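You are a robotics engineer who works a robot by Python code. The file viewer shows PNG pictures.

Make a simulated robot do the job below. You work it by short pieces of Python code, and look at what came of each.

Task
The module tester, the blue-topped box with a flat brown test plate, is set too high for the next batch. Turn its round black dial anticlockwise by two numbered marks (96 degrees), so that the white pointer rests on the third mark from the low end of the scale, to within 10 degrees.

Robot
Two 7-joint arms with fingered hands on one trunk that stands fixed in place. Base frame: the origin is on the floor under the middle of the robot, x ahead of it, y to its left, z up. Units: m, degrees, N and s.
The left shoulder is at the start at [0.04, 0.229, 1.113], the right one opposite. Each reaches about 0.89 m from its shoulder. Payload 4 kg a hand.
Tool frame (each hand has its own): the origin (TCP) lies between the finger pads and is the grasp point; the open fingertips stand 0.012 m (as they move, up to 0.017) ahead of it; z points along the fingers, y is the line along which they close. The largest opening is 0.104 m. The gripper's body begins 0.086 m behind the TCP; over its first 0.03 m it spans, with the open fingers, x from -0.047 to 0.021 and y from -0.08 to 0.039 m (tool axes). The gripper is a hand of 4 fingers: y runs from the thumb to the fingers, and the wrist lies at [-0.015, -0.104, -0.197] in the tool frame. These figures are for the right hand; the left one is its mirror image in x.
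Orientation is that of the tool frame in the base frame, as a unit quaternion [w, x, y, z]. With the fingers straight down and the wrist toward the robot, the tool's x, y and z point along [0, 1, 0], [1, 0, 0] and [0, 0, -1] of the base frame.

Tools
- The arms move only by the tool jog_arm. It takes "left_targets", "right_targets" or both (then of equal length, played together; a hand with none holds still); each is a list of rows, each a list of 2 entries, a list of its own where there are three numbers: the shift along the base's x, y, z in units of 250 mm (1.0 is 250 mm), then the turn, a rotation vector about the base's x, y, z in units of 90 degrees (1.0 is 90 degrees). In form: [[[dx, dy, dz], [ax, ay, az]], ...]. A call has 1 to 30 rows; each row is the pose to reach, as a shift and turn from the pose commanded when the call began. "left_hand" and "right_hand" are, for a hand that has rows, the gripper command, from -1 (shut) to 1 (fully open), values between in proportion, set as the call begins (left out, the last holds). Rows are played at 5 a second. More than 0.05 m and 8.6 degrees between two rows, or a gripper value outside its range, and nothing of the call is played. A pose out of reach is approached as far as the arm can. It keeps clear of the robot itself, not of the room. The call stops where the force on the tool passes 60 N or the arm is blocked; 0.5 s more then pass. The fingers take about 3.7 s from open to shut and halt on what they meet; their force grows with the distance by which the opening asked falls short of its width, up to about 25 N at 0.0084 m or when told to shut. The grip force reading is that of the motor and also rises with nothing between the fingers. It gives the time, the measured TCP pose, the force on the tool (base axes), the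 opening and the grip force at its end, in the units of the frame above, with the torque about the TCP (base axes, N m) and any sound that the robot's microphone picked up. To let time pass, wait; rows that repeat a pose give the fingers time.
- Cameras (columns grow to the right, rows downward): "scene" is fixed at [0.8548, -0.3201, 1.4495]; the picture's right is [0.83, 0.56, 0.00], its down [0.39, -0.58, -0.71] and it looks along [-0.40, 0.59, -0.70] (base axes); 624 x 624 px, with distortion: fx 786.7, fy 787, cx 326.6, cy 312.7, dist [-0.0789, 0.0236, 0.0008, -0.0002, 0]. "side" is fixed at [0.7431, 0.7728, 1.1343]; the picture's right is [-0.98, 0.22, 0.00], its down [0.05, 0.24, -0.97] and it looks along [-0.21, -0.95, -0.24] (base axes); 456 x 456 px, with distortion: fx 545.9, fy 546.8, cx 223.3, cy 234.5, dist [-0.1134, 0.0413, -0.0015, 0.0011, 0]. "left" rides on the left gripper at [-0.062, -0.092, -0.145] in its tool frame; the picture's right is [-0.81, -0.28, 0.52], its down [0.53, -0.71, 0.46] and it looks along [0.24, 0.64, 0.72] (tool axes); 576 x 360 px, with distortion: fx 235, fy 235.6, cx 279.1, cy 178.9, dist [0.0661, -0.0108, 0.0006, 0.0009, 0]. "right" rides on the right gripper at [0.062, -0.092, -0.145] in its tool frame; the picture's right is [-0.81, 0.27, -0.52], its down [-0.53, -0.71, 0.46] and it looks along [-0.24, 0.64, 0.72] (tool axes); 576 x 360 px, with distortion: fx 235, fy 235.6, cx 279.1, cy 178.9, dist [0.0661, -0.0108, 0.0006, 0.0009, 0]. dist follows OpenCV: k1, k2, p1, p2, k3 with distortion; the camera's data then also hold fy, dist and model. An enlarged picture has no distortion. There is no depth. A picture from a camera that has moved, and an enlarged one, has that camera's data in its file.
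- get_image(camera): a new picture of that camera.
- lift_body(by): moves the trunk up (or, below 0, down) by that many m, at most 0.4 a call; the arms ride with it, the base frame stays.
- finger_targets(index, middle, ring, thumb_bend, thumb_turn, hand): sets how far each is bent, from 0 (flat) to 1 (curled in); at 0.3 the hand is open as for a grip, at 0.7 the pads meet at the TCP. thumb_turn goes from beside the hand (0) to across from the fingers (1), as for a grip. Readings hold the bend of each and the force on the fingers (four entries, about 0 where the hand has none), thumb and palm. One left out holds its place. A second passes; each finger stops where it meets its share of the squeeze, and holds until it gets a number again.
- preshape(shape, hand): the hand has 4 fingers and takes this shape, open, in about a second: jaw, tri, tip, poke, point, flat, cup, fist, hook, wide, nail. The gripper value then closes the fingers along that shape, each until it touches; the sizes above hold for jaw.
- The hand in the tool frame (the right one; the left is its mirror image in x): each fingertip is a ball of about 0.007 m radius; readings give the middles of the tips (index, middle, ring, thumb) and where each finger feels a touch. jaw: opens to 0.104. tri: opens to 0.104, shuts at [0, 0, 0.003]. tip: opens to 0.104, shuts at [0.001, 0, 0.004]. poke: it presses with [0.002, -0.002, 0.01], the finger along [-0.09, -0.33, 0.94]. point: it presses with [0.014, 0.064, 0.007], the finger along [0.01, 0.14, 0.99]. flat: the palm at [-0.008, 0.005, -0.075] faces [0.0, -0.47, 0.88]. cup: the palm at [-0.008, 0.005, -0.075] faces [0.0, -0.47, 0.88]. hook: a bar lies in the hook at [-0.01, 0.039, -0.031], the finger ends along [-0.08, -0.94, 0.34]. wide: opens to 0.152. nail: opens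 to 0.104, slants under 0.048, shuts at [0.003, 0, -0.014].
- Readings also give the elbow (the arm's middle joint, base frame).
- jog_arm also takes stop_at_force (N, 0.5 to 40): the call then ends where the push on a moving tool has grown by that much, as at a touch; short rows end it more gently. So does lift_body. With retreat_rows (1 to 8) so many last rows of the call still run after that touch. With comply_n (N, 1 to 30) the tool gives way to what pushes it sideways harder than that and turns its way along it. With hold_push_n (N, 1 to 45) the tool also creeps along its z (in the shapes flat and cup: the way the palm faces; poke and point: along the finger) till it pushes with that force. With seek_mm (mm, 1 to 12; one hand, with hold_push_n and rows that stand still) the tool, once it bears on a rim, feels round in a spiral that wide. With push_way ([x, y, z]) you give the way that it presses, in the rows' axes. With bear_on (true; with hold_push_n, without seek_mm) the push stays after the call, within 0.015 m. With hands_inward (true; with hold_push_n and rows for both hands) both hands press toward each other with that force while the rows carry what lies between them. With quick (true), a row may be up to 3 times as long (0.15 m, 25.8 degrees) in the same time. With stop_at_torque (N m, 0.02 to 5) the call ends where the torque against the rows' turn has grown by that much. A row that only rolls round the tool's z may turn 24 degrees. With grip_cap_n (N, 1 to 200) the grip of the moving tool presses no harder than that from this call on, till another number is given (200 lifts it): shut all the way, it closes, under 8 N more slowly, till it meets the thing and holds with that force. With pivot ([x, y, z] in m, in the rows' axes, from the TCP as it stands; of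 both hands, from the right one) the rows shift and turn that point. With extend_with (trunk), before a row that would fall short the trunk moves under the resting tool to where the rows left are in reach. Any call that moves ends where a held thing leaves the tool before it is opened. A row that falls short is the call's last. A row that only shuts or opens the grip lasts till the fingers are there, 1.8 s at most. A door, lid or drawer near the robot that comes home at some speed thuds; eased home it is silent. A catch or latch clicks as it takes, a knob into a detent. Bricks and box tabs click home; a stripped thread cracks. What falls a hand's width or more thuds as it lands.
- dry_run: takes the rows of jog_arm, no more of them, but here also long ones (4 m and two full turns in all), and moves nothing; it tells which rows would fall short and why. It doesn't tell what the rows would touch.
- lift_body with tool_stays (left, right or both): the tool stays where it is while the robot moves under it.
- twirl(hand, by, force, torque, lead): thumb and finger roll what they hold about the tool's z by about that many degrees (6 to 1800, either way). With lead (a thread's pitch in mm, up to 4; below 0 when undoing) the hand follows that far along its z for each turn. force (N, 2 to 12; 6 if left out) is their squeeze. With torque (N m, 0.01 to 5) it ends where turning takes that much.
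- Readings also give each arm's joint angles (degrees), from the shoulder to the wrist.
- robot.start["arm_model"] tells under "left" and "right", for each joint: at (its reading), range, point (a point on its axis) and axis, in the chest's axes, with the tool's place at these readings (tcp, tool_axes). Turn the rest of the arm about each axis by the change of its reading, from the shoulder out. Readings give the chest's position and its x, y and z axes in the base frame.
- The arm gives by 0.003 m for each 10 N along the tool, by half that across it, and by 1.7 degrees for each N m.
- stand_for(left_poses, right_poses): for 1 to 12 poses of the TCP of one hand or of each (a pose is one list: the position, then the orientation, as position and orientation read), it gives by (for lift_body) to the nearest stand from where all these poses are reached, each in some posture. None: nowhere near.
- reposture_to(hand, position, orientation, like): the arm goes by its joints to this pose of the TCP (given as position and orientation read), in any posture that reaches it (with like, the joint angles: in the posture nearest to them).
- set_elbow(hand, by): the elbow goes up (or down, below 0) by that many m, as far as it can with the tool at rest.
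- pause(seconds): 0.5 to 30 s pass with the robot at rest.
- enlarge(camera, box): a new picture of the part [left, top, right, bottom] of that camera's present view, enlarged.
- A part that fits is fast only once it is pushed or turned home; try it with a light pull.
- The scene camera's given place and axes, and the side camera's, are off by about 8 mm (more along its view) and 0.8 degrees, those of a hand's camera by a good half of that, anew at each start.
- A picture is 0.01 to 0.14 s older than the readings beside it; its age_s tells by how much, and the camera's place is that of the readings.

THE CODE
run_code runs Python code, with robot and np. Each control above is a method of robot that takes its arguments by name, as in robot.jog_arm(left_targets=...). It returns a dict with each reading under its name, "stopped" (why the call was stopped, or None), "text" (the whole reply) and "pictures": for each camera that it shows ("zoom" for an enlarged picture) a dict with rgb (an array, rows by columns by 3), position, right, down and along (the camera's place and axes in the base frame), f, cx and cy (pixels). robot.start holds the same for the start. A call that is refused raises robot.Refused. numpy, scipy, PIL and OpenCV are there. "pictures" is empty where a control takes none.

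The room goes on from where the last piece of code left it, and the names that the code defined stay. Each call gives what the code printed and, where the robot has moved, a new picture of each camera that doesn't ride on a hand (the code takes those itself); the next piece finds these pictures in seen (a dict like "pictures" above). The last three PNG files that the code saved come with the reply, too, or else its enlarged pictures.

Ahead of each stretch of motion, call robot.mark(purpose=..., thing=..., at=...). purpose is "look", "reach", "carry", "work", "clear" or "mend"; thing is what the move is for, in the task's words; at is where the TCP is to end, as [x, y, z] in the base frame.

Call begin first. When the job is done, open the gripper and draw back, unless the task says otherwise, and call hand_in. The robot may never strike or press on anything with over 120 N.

Request:
begin()

```text
The code runs in /workdir/runs/start0.
t: 0.0
left_position: [0.5263, 0.3342, 1.0122]
left_orientation: [-0.002, 0.707, 0.707, 0.001]
left_wrist_force: [0.2, -0.4, -0.5]
left_moment: [-0.02, 0.03, 0.01]
left_gripper_width: 0.1035
left_grasp_force: 0.1
left_shape: jaw
left_bend: [0.3, 0.3, 0.3, 0.3, 0.97]
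left_finger forces: [0.0, 0.0, 0.0, 0.1, 0.0, 0.0]
left_fingertips: [[-0.0057, 0.0582, 0.003], [0.0115, 0.0586, 0.0042], [0.0282, 0.0599, -0.0003], [-0.0003, -0.0593, 0.0022]]
left_joint angles: [50.8, 52.6, -18.0, 117.0, 56.2, -104.3, 32.9]
left_elbow: [0.2264, 0.4945, 0.9996]
right_position: [0.5742, -0.1191, 1.078]
right_orientation: [0.0, 0.707, 0.707, -0.001]
right_wrist_force: [-0.4, -0.7, -0.4]
right_moment: [0.02, 0.03, 0.03]
right_gripper_width: 0.1036
right_grasp_force: 0.2
right_shape: jaw
right_bend: [0.3, 0.3, 0.3, 0.3, 0.97]
right_finger forces: [0.2, 0.0, 0.0, 0.1, 0.1, 0.0]
right_fingertips: [[0.0057, 0.0582, 0.0024], [-0.011, 0.0589, 0.0034], [-0.0278, 0.0586, -0.0006], [0.0004, -0.0596, 0.0025]]
right_joint angles: [95.3, 34.1, -67.8, 103.7, -115.3, 98.4, -117.5]
right_elbow: [0.3407, -0.3957, 1.152]
trunk travel left (down, up): [-0.319, 0.188]
chest position: [0.0157, -0.0004, 1.1129]
chest axes: [[0.9999, -0.0002, -0.0136], [0.0002, 1.0, 0.0], [0.0136, 0.0, 0.9999]]
at 0 s; pictures: scene, side
```

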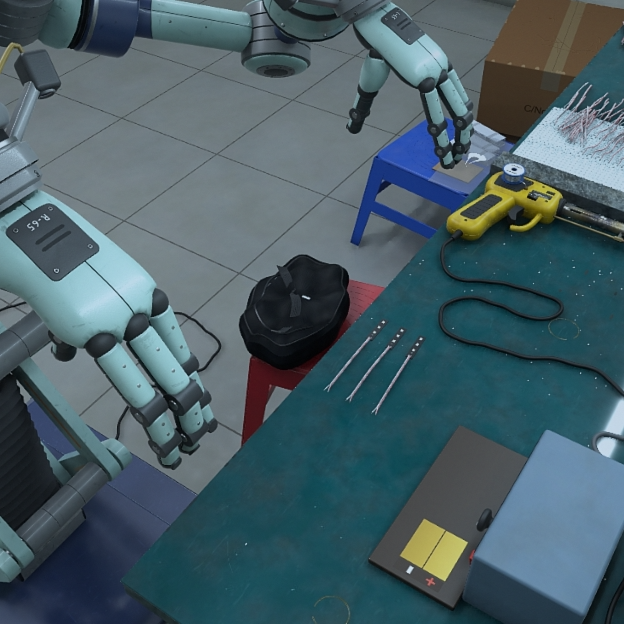

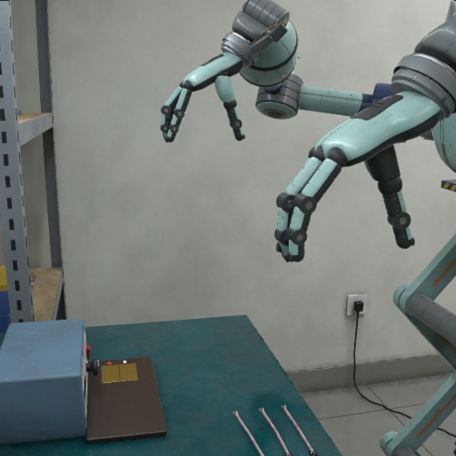

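```python
from PIL import Image
import json
print(robot.start.keys())
print(robot.start['arm_model'])
def save(p,name,scale=1):
    im=Image.fromarray(p['rgb'])
    if scale!=1: im=im.resize((int(im.width*scale),int(im.height*scale)),Image.LANCZOS)
    im.save(name)
z1=robot.enlarge(camera='scene',box=[420,460,560,600])['pictures']['zoom']
z2=robot.enlarge(camera='side',box=[50,320,150,420])['pictures']['zoom']
r0=robot.get_image(camera='right')['pictures']['right']
save(z1,'z1.png');save(z2,'z2.png');save(r0,'r0.png',2)
for p in (z1,z2,r0): print({k:v for k,v in p.items() if k!='rgb'},p['rgb'].shape)
```

```text
dict_keys(['stopped', 'text', 't', 'left_position', 'left_orientation', 'left_wrist_force', 'left_moment', 'left_gripper_width', 'left_grasp_force', 'left_shape', 'left_bend', 'left_finger forces', 'left_fingertips', 'left_joint angles', 'left_elbow', 'right_position', 'right_orientation', 'right_wrist_force', 'right_moment', 'right_gripper_width', 'right_grasp_force', 'right_shape', 'right_bend', 'right_finger forces', 'right_fingertips', 'right_joint angles', 'right_elbow', 'trunk travel left (down, up)', 'chest position', 'chest axes', 'pictures', 'arm_model'])
{'left': {'at': [50.78, 52.64, -18.05, 116.98, 56.18, -104.33, 32.86], 'range': [[-66.0, 170.0], [-23.0, 147.0], [-147.0, 147.0], [2.0, 144.0], [-164.0, 164.0], [-115.0, 115.0], [-172.0, 172.0]], 'point': [[0.0248, 0.1579, 0.0007], [0.0248, 0.2289, 0.0007], [0.0739, 0.311, -0.0383], [0.2124, 0.497, -0.1113], [0.2849, 0.4627, -0.0428], [0.3885, 0.3493, 0.107], [0.4227, 0.3495, 0.0639]], 'axis': [[0.0, -1.0, 0.0], [0.6217, 0.0, 0.7832], [-0.4752, -0.7949, 0.3772], [0.3993, -0.5769, -0.7125], [-0.4831, 0.5282, -0.6983], [-0.4251, -0.8387, -0.3403], [-0.6221, -0.0023, 0.783]], 'slides': [False, False, False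, False, False, False, False], 'tcp': [0.498, 0.3349, -0.0876], 'tool_axes': [[0.0003, 1.0, 0.0032], [0.9997, -0.0004, 0.0256], [0.0256, 0.0032, -0.9997]]}, 'right': {'at': [95.32, 34.08, -67.82, 103.71, -115.29, 98.38, -117.5], 'range': [[-66.0, 170.0], [-23.0, 147.0], [-147.0, 147.0], [2.0, 144.0], [-164.0, 164.0], [-115.0, 115.0], [-172.0, 172.0]], 'point': [[0.0248, -0.1579, 0.0007], [0.0248, -0.2289, 0.0007], [0.1099, -0.2868, 0.0098], [0.323, -0.3986, 0.0441], [0.3778, -0.3211, 0.0899], [0.4351, -0.1327, 0.1752], [0.4693, -0.1328, 0.1322]], 'axis': [[0.0, -1.0, 0.0], [0.1063, 0.0, -0.9943], [0.8236, -0.5603, 0.088], [-0.3088, -0.3128, 0.8982], [0.2671, 0.8779, 0.3975], [-0.6935, 0.4615, -0.5533], [0.6231, -0.0014, -0.7821]], 'slides': [False, False, False, False, False, False, False], 'tcp': [0.5448, -0.118, -0.0192], 'tool_axes': [[0.0006, 1.0, -0.0013], [0.9996, -0.0006, 0.0269], [0.0269, -0.0013, -0.9996]]}}
{'position': array([ 0.8548, -0.3201,  1.4495]), 'right': array([0.8309, 0.5564, 0.    ]), 'down': array([ 0.3892, -0.5813, -0.7146]), 'along': array([-0.3976,  0.5938, -0.6995]), 'f': 3408.9, 'cx': -405.5, 'cy': -640.4, 'age_s': 0.103} (624, 624, 3)
{'position': array([0.7431, 0.7728, 1.1343]), 'right': array([-0.9763,  0.2165,  0.    ]), 'down': array([ 0.053 ,  0.2388, -0.9696]), 'along': array([-0.2099, -0.9466, -0.2446]), 'f': 2384.7, 'cx': 777.7, 'cy': -375.2, 'age_s': 0.083} (456, 456, 3)
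{'position': array([ 0.4831, -0.0566,  1.2235]), 'right': array([ 0.2748, -0.8095,  0.5188]), 'down': array([-0.7151, -0.5328, -0.4526]), 'along': array([ 0.6428, -0.2466, -0.7253]), 'f': 235.0, 'cx': 279.1, 'cy': 178.9, 'fy': 235.6, 'dist': array([ 0.0661, -0.0108,  0.0006,  0.0009,  0.    ]), 'model': 'radial', 'age_s': 0.055} (360, 576, 3)
at 0 s; pictures: z1.png, z2.png, r0.png
```

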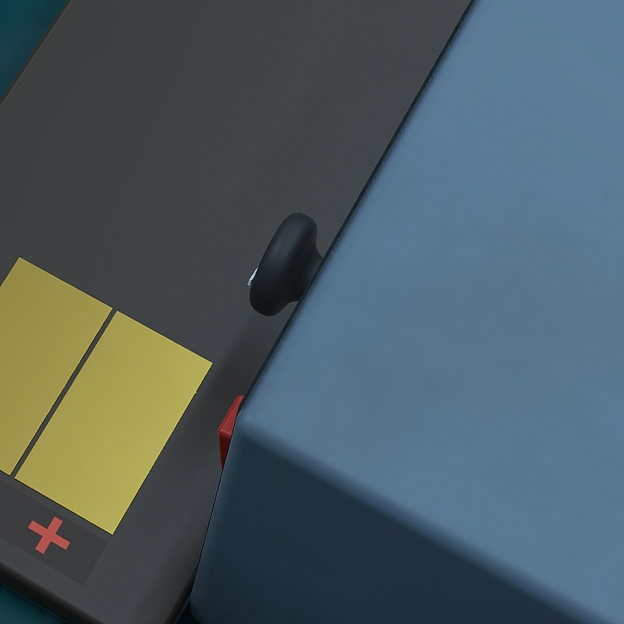

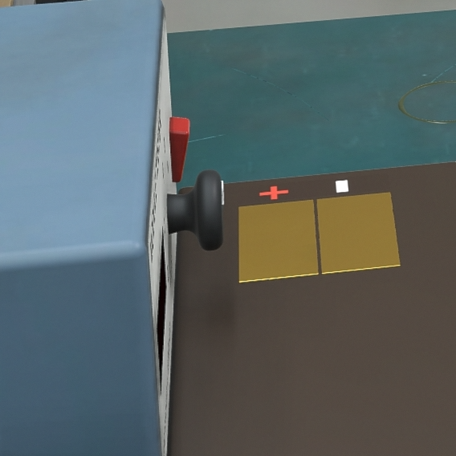

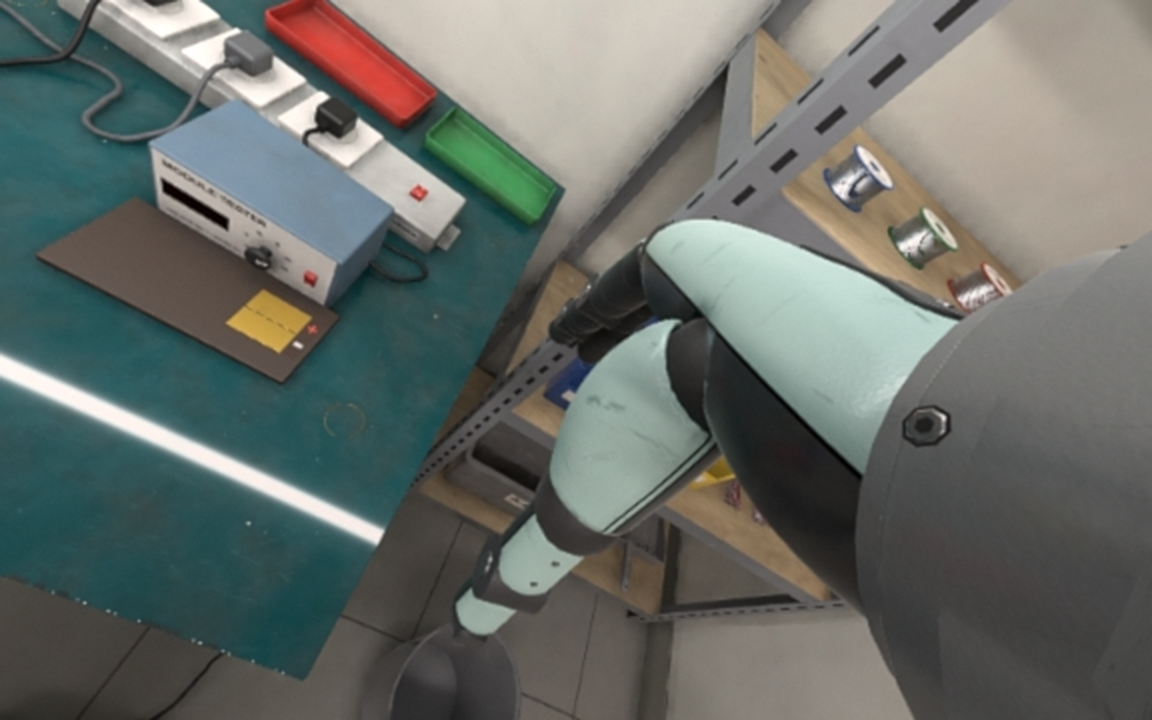

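```python
z3=robot.enlarge(camera='right',box=[100,100,165,155])['pictures']['zoom']
z4=robot.enlarge(camera='right',box=[10,40,210,200])['pictures']['zoom']
l0=robot.get_image(camera='left')['pictures']['left']
save(z3,'z3.png',2);save(z4,'z4.png',2);save(l0,'l0.png',2)
for p in (z3,z4,l0): print({k:v for k,v in p.items() if k!='rgb'},p['rgb'].shape)
```

```text
{'position': array([ 0.4831, -0.0566,  1.2235]), 'right': array([ 0.2748, -0.8095,  0.5188]), 'down': array([-0.7151, -0.5328, -0.4526]), 'along': array([ 0.6428, -0.2466, -0.7253]), 'f': 1558.8, 'cx': 1235.2, 'cy': 512.0, 'age_s': 0.055} (358, 576, 3)
{'position': array([ 0.4831, -0.0566,  1.2235]), 'right': array([ 0.2748, -0.8095,  0.5188]), 'down': array([-0.7151, -0.5328, -0.4526]), 'along': array([ 0.6428, -0.2466, -0.7253]), 'f': 539.2, 'cx': 648.6, 'cy': 310.4, 'age_s': 0.055} (358, 576, 3)
{'position': array([0.434 , 0.2718, 1.1574]), 'right': array([-0.2769, -0.8084, -0.5195]), 'down': array([-0.7142,  0.5349, -0.4516]), 'along': array([ 0.6429,  0.2459, -0.7254]), 'f': 235.0, 'cx': 279.1, 'cy': 178.9, 'fy': 235.6, 'dist': array([ 0.0661, -0.0108,  0.0006,  0.0009,  0.    ]), 'model': 'radial', 'age_s': 0.03} (360, 576, 3)
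at 0 s; pictures: z3.png, z4.png, l0.png
```

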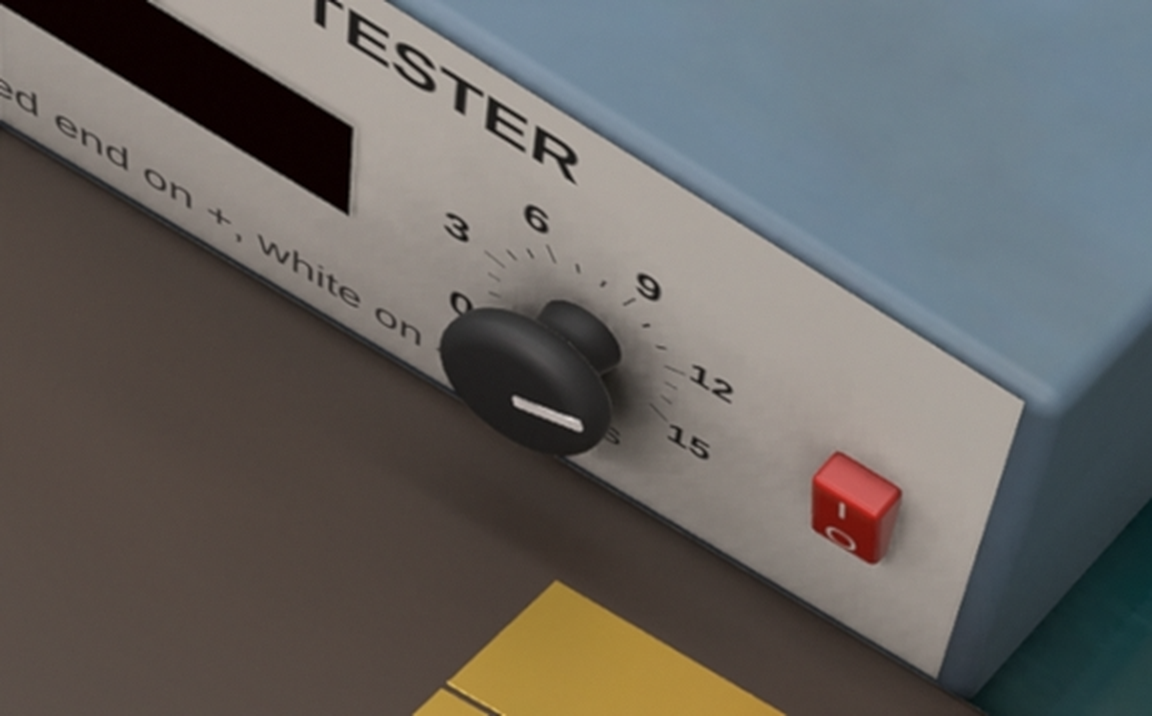

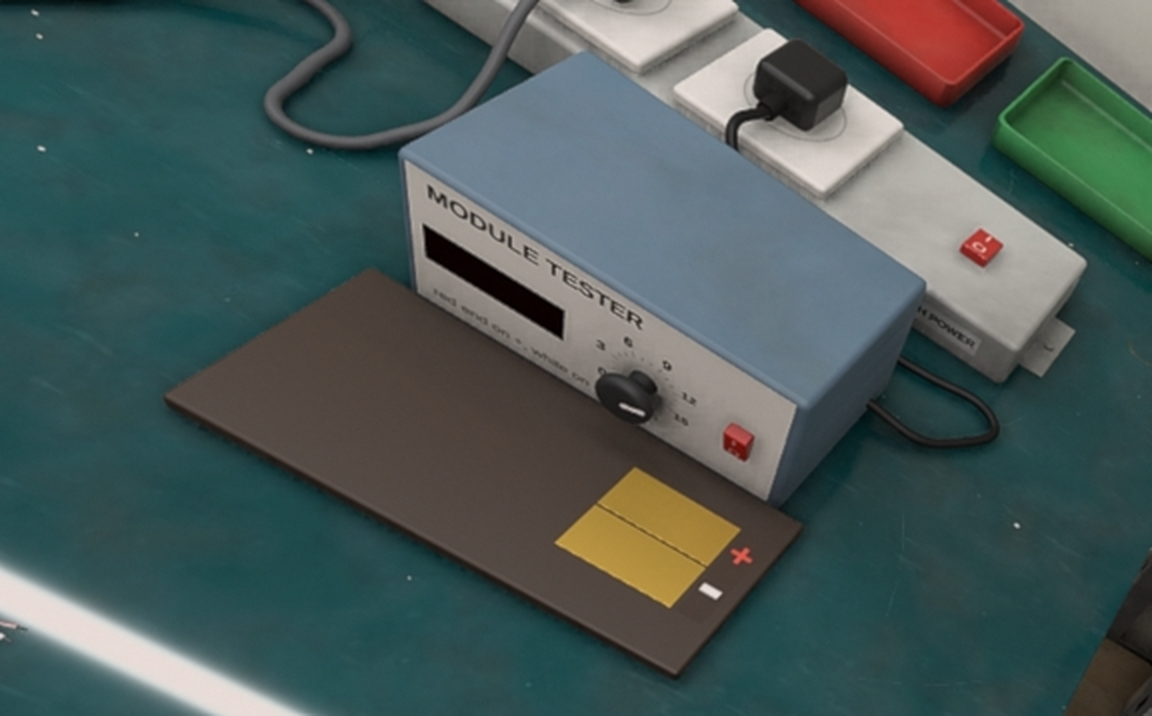

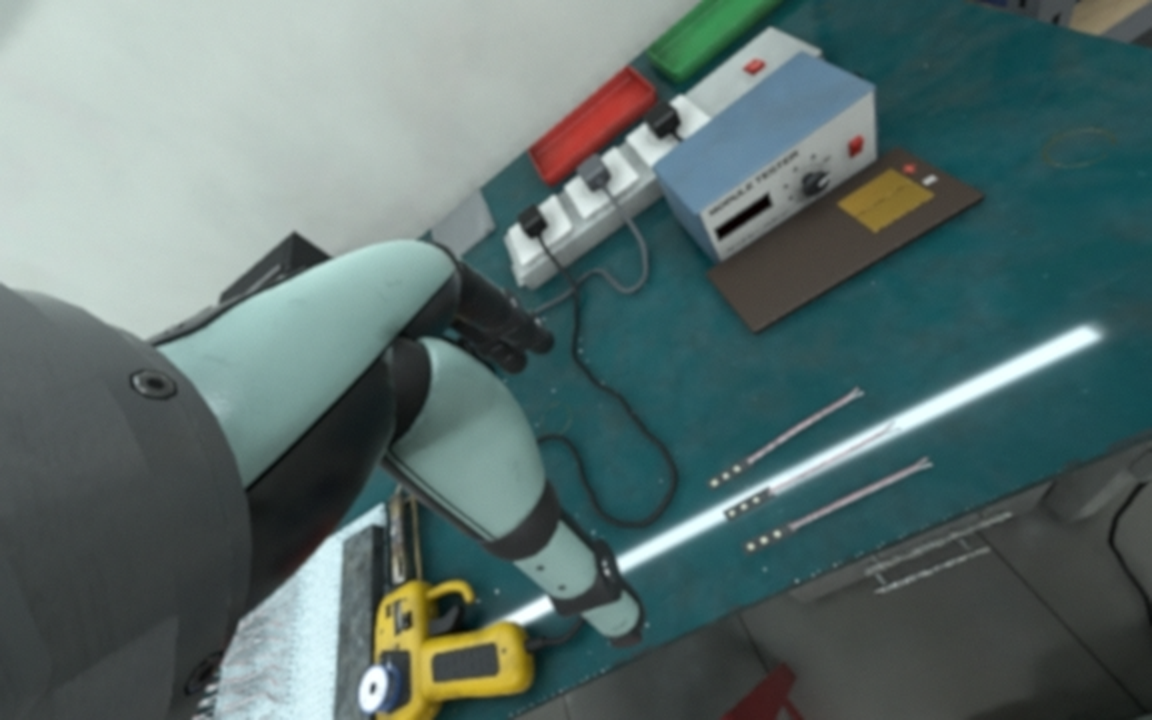

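```python
z5=robot.enlarge(camera='left',box=[380,55,470,120])['pictures']['zoom']
z6=robot.enlarge(camera='scene',box=[360,400,624,624])['pictures']['zoom']
z7=robot.enlarge(camera='side',box=[30,305,180,455])['pictures']['zoom']
save(z5,'z5.png',2);save(z6,'z6.png',2);save(z7,'z7.png',2)
for p in (z5,z6,z7): print({k:v for k,v in p.items() if k!='rgb'},p['rgb'].shape)
```

```text
{'position': array([0.434 , 0.2718, 1.1574]), 'right': array([-0.2769, -0.8084, -0.5195]), 'down': array([-0.7142,  0.5349, -0.4516]), 'along': array([ 0.6429,  0.2459, -0.7254]), 'f': 1319.1, 'cx': -502.1, 'cy': 675.7, 'age_s': 0.03} (358, 576, 3)
{'position': array([ 0.8548, -0.3201,  1.4495]), 'right': array([0.8309, 0.5564, 0.    ]), 'down': array([ 0.3892, -0.5813, -0.7146]), 'along': array([-0.3976,  0.5938, -0.6995]), 'f': 1813.7, 'cx': -77.1, 'cy': -148.5, 'age_s': 0.103} (624, 624, 3)
{'position': array([0.7431, 0.7728, 1.1343]), 'right': array([-0.9763,  0.2165,  0.    ]), 'down': array([ 0.053 ,  0.2388, -0.9696]), 'along': array([-0.2099, -0.9466, -0.2446]), 'f': 1581.6, 'cx': 580.8, 'cy': -204.6, 'age_s': 0.083} (456, 456, 3)
at 0 s; pictures: z5.png, z6.png, z7.png
```

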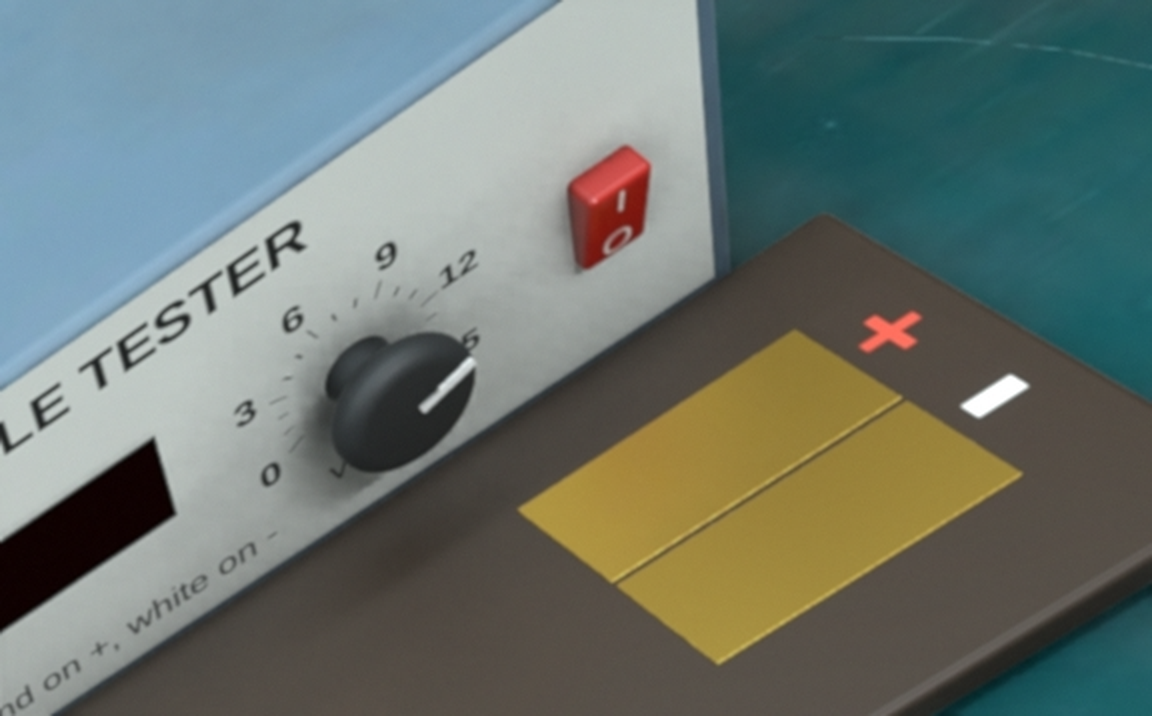

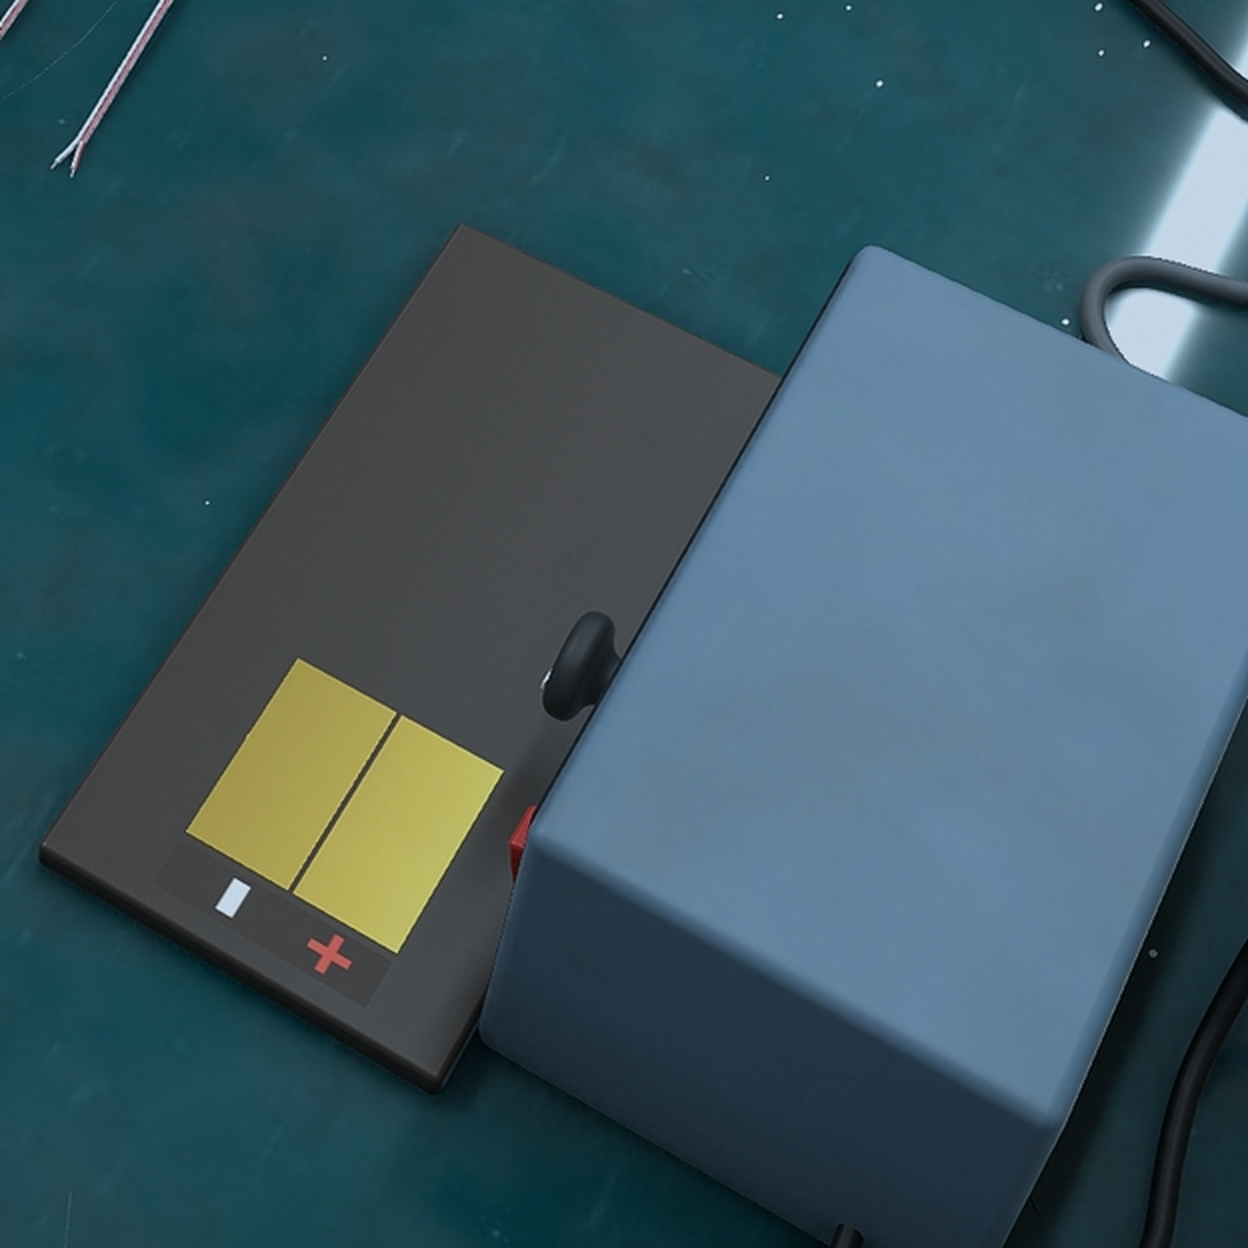

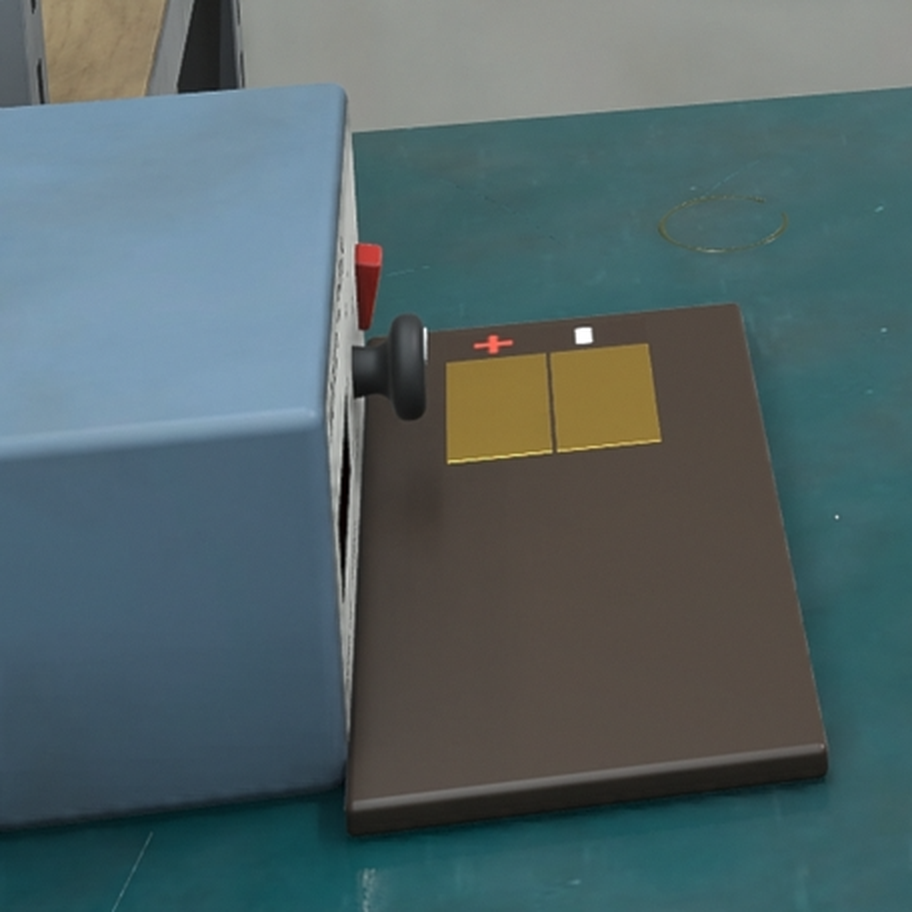

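```python
from scipy.spatial.transform import Rotation as Rot
from scipy.optimize import least_squares
def h(u,v,s=2): return ((u+0.5)/s-0.5,(v+0.5)/s-0.5)
pics={'z1':(z1,'scene',1),'z2':(z2,'side',1),'z3':(z3,'right',2),'z4':(z4,'right',2),'z5':(z5,'left',2),'z6':(z6,'scene',2),'z7':(z7,'side',2)}
obs={
'A':dict(z6=(503,771),z7=(448,462),z5=(519,509),z4=(637,467),z3=(556,581),z1=(212,364),z2=(239,282)),
'B':dict(z6=(398,953),z7=(447,362),z5=(795,330),z4=(741,529),z1=(114,534),z2=(239,207)),
'C':dict(z6=(187,831),z7=(649,344),z5=(1022,473),z4=(670,606),z2=(390,193)),
'D':dict(z6=(298,659),z7=(661,441),z5=(718,663),z4=(555,543),z1=(20,258),z2=(400,265)),
'plus':dict(z6=(329,954),z7=(493,344),z5=(890,331),z4=(741,556),z1=(48,535),z2=(274,192)),
'minus':dict(z6=(233,897),z7=(584,335),z5=(995,396),z4=(710,591),z2=(342,186)),
'E':dict(z6=(461,226),z7=(826,746),z4=(165,398)),
'F':dict(z6=(41,848),z7=(738,305),z4=(678,670)),
'G':dict(z6=(438,1080),z5=(825,213),z4=(802,524)),
'H':dict(z7=(350,803),z4=(372,268)),
'knob':dict(z1=(284,264),z2=(209,210),z3=(526,381),z5=(403,402)),
'p_in':dict(z3=(515,401),z5=(422,408)),
'p_out':dict(z3=(581,425),z5=(474,362)),
't3':dict(z3=(486,251),z5=(270,402)),
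't6':dict(z3=(548,245),z5=(307,329)),
't9':dict(z3=(636,298),z5=(381,281)),
't12':dict(z3=(686,373),z5=(437,292)),
'n3':dict(z3=(457,227),z5=(245,413)),
'n6':dict(z3=(537,218),z5=(292,319)),
'n9':dict(z3=(649,287),z5=(386,255)),
'n12':dict(z3=(712,383),z5=(459,268)),
'dispTR':dict(z3=(353,127),z5=(155,438)),
'dispBR':dict(z3=(349,215),z5=(176,513)),
'faceBR':dict(z3=(937,678),z5=(715,277)),
'swI':dict(z3=(842,510),z5=(621,201)),
}
def camR(p): return np.array([p['right'],p['down'],p['along']]).T
def proj(p,X,d=np.zeros(6)):
    R=camR(p); R2=R@Rot.from_rotvec(d[3:]).as_matrix(); c=np.array(p['position'])+R@d[:3]
    Y=(np.atleast_2d(X)-c)@R2
    x=Y[:,0]/Y[:,2];y=Y[:,1]/Y[:,2]
    if 'dist' in p:
        k1,k2,p1,p2,k3=p['dist'];r2=x*x+y*y;k=1+k1*r2+k2*r2**2+k3*r2**3
        x,y=x*k+2*p1*x*y+p2*(r2+2*x*x),y*k+p1*(r2+2*y*y)+2*p2*x*y
    return np.c_[p['f']*x+p['cx'],p.get('fy',p['f'])*y+p['cy']]
cams=['scene','side','left','right']
sig={'scene':(0.005,0.5),'side':(0.005,0.5),'left':(0.003,0.3),'right':(0.003,0.3)}
def BA(obs,known={}):
    names=list(obs)
    def res(x):
        D={c:x[6*i:6*i+6] for i,c in enumerate(cams)};P=x[24:].reshape(-1,3);r=[]
        for c in cams: r+=list(D[c][:3]/sig[c][0])+list(D[c][3:]/np.radians(sig[c][1]))
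        for n,X in zip(names,P):
            for k,uv in obs[n].items():
                p,c,s=pics[k]
                r+=list((proj(p,X,D[c])[0]-h(*uv,s))/0.8)
            if n in known: r+=list((X-known[n][0])/known[n][1])
        return np.array(r)
    x0=np.r_[np.zeros(24),np.concatenate([known[n][0] if n in known else [0.75,0.05,0.8] for n in names])]
    o=least_squares(res,x0,loss='soft_l1',f_scale=2.0,x_scale=0.001)
    cov=np.linalg.inv(o.jac.T@o.jac); sd=np.sqrt(np.diag(cov))[24:].reshape(-1,3)
    return {c:o.x[6*i:6*i+6] for i,c in enumerate(cams)},dict(zip(names,o.x[24:].reshape(-1,3))),o,dict(zip(names,sd))
np.set_printoptions(precision=4,suppress=True)
D,P,o,sd=BA(obs)
print(np.sqrt(np.mean(o.fun**2)))
for c in D: print(c,D[c][:3],np.degrees(D[c][3:]))
for n in P: print(n,P[n],sd[n])
z8=robot.enlarge(camera='scene',box=[125,375,235,485])['pictures']['zoom']
z9=robot.enlarge(camera='side',box=[150,65,260,175])['pictures']['zoom']
z10=robot.enlarge(camera='side',box=[265,130,425,290])['pictures']['zoom']
from PIL import ImageDraw
def q2R(q): return Rot.from_quat([q[1],q[2],q[3],q[0]]).as_matrix()
def tips(st,hand): return np.array(st[hand+'_position'])+np.array(st[hand+'_fingertips'])@q2R(st[hand+'_orientation']).T
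def overlay(p,c,pts,name,s=2,rad=0.007):
    im=Image.fromarray(p['rgb']).resize((p['rgb'].shape[1]*s,p['rgb'].shape[0]*s),Image.LANCZOS);d=ImageDraw.Draw(im)
    for X in pts:
        u,v=(proj(p,X,D[c])[0]+0.5)*s-0.5; r=rad*p['f']*s/((X-p['position'])@p['along'])
        if r>0: d.ellipse([u-r,v-r,u+r,v+r],outline=(255,0,0))
    im.save(name)
T=np.r_[tips(robot.start,'right'),tips(robot.start,'left')]
overlay(z8,'scene',T,'z8.png');overlay(z9,'side',T,'z9.png');overlay(z10,'side',T,'z10.png')
```

```text
0.4368600260571291
scene [ 0.0063 -0.0004  0.0001] [0.8619 0.2926 0.0944]
side [ 0.005  -0.0003  0.0005] [ 0.1326 -0.0689 -0.2633]
left [-0.0005 -0.0001 -0.0012] [ 0.2609  0.0237 -0.0124]
right [0.0006 0.0009 0.0018] [-0.0879  0.2839  0.1124]
A [0.7563 0.0932 0.7612] [0.0028 0.0025 0.0036]
B [0.7566 0.0446 0.7614] [0.0028 0.0025 0.0036]
C [0.7077 0.0444 0.7613] [0.0027 0.0025 0.0036]
D [0.7076 0.0932 0.7613] [0.0027 0.0025 0.0036]
plus [0.7451 0.0367 0.7614] [0.0028 0.0025 0.0036]
minus [0.7229 0.0368 0.7614] [0.0027 0.0025 0.0036]
E [0.6832 0.2198 0.7603] [0.0027 0.0025 0.0035]
F [0.684  0.0252 0.7601] [0.0027 0.0025 0.0037]
G [0.7752 0.0256 0.7604] [0.0029 0.0026 0.0037]
H [0.7747 0.2201 0.7612] [0.0028 0.0026 0.0035]
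knob [0.7635 0.1052 0.7925] [0.0028 0.0024 0.0034]
p_in [0.7599 0.1042 0.7926] [0.0028 0.0024 0.0034]
p_out [0.7602 0.0949 0.7951] [0.0028 0.0024 0.0034]
t3 [0.7761 0.1202 0.7972] [0.0028 0.0024 0.0035]
t6 [0.7762 0.1117 0.8065] [0.0028 0.0024 0.0034]
t9 [0.7764 0.0987 0.8062] [0.0028 0.0024 0.0034]
t12 [0.7765 0.0901 0.7964] [0.0028 0.0024 0.0035]
n3 [0.7761 0.1246 0.7985] [0.0028 0.0024 0.0034]
n6 [0.7763 0.1137 0.8105] [0.0028 0.0024 0.0034]
n9 [0.7764 0.0971 0.8104] [0.0028 0.0024 0.0034]
n12 [0.7762 0.0861 0.7984] [0.0028 0.0024 0.0034]
dispTR [0.7757 0.1399 0.8064] [0.0028 0.0024 0.0034]
dispBR [0.7757 0.1398 0.7875] [0.0029 0.0025 0.0035]
faceBR [0.7764 0.0441 0.7608] [0.0029 0.0026 0.0037]
swI [0.771  0.0619 0.7955] [0.0028 0.0025 0.0035]
at 0 s; pictures: z8.png, z9.png, z10.png
```

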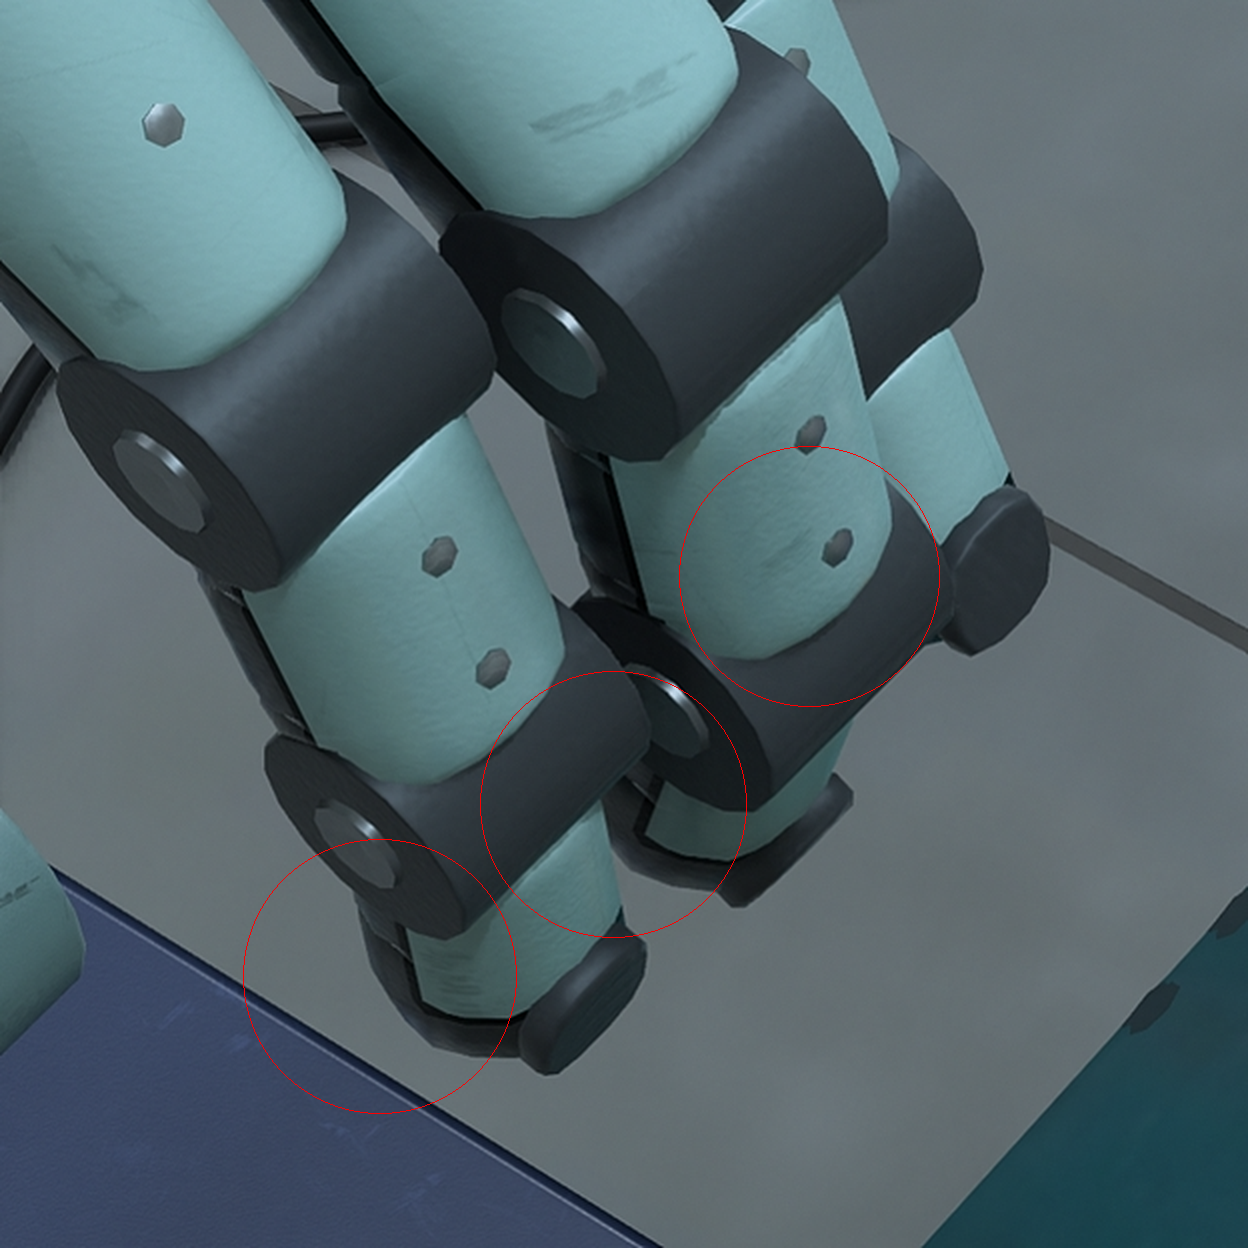

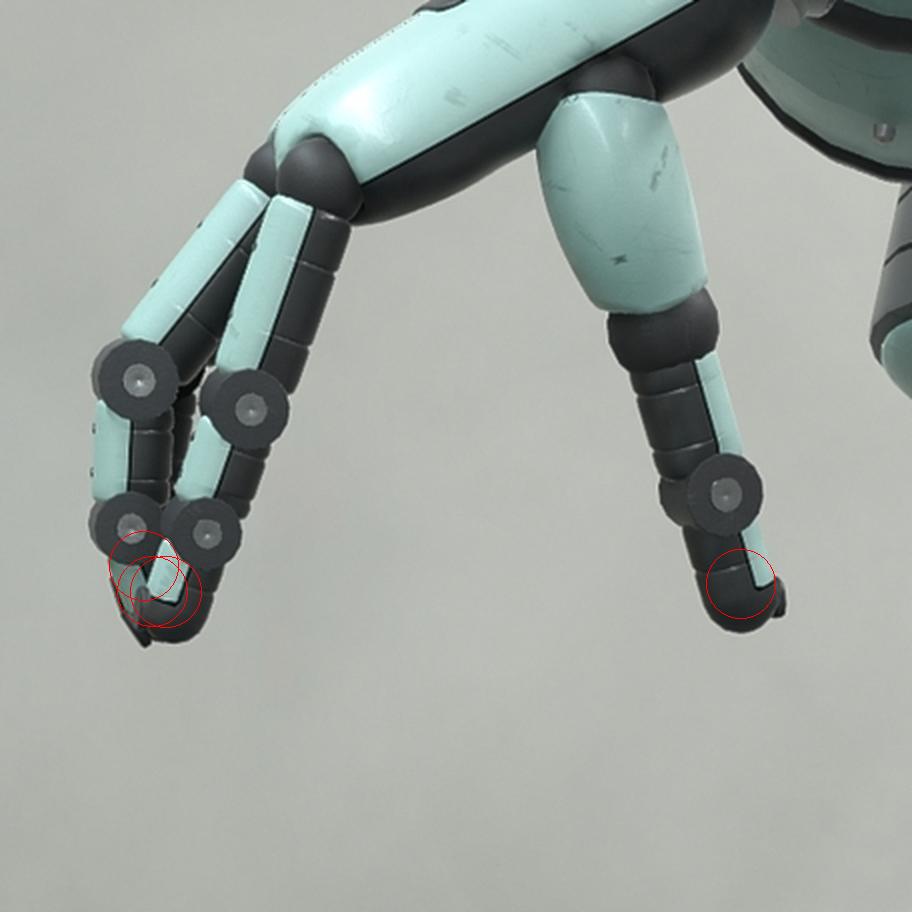

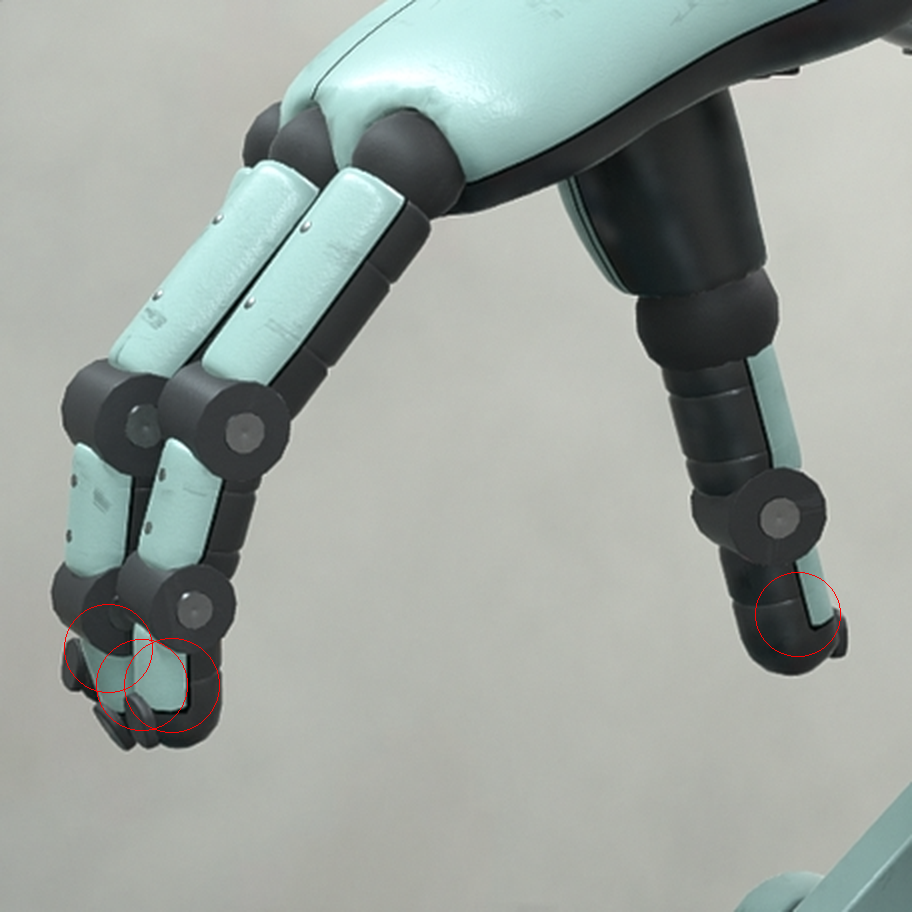

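```python
z11=robot.enlarge(camera='scene',box=[230,0,490,180])['pictures']['zoom']
z12=robot.enlarge(camera='side',box=[150,0,456,200])['pictures']['zoom']
z13=robot.enlarge(camera='scene',box=[0,0,260,380])['pictures']['zoom']
st=robot.start
def toolpt(st,hand,p): return np.array(st[hand+'_position'])+q2R(st[hand+'_orientation'])@np.array(p)
W=np.array([toolpt(st,'right',[-0.015,-0.104,-0.197]),toolpt(st,'left',[0.015,-0.104,-0.197]),st['left_elbow'],st['right_elbow'],r0['position'],l0['position']])
overlay(z11,'scene',np.r_[T,W],'z11.png');overlay(z12,'side',np.r_[T,W],'z12.png',3);overlay(z13,'scene',np.r_[T,W],'z13.png')
```

```text
at 0 s; pictures: z11.png, z12.png, z13.png
```

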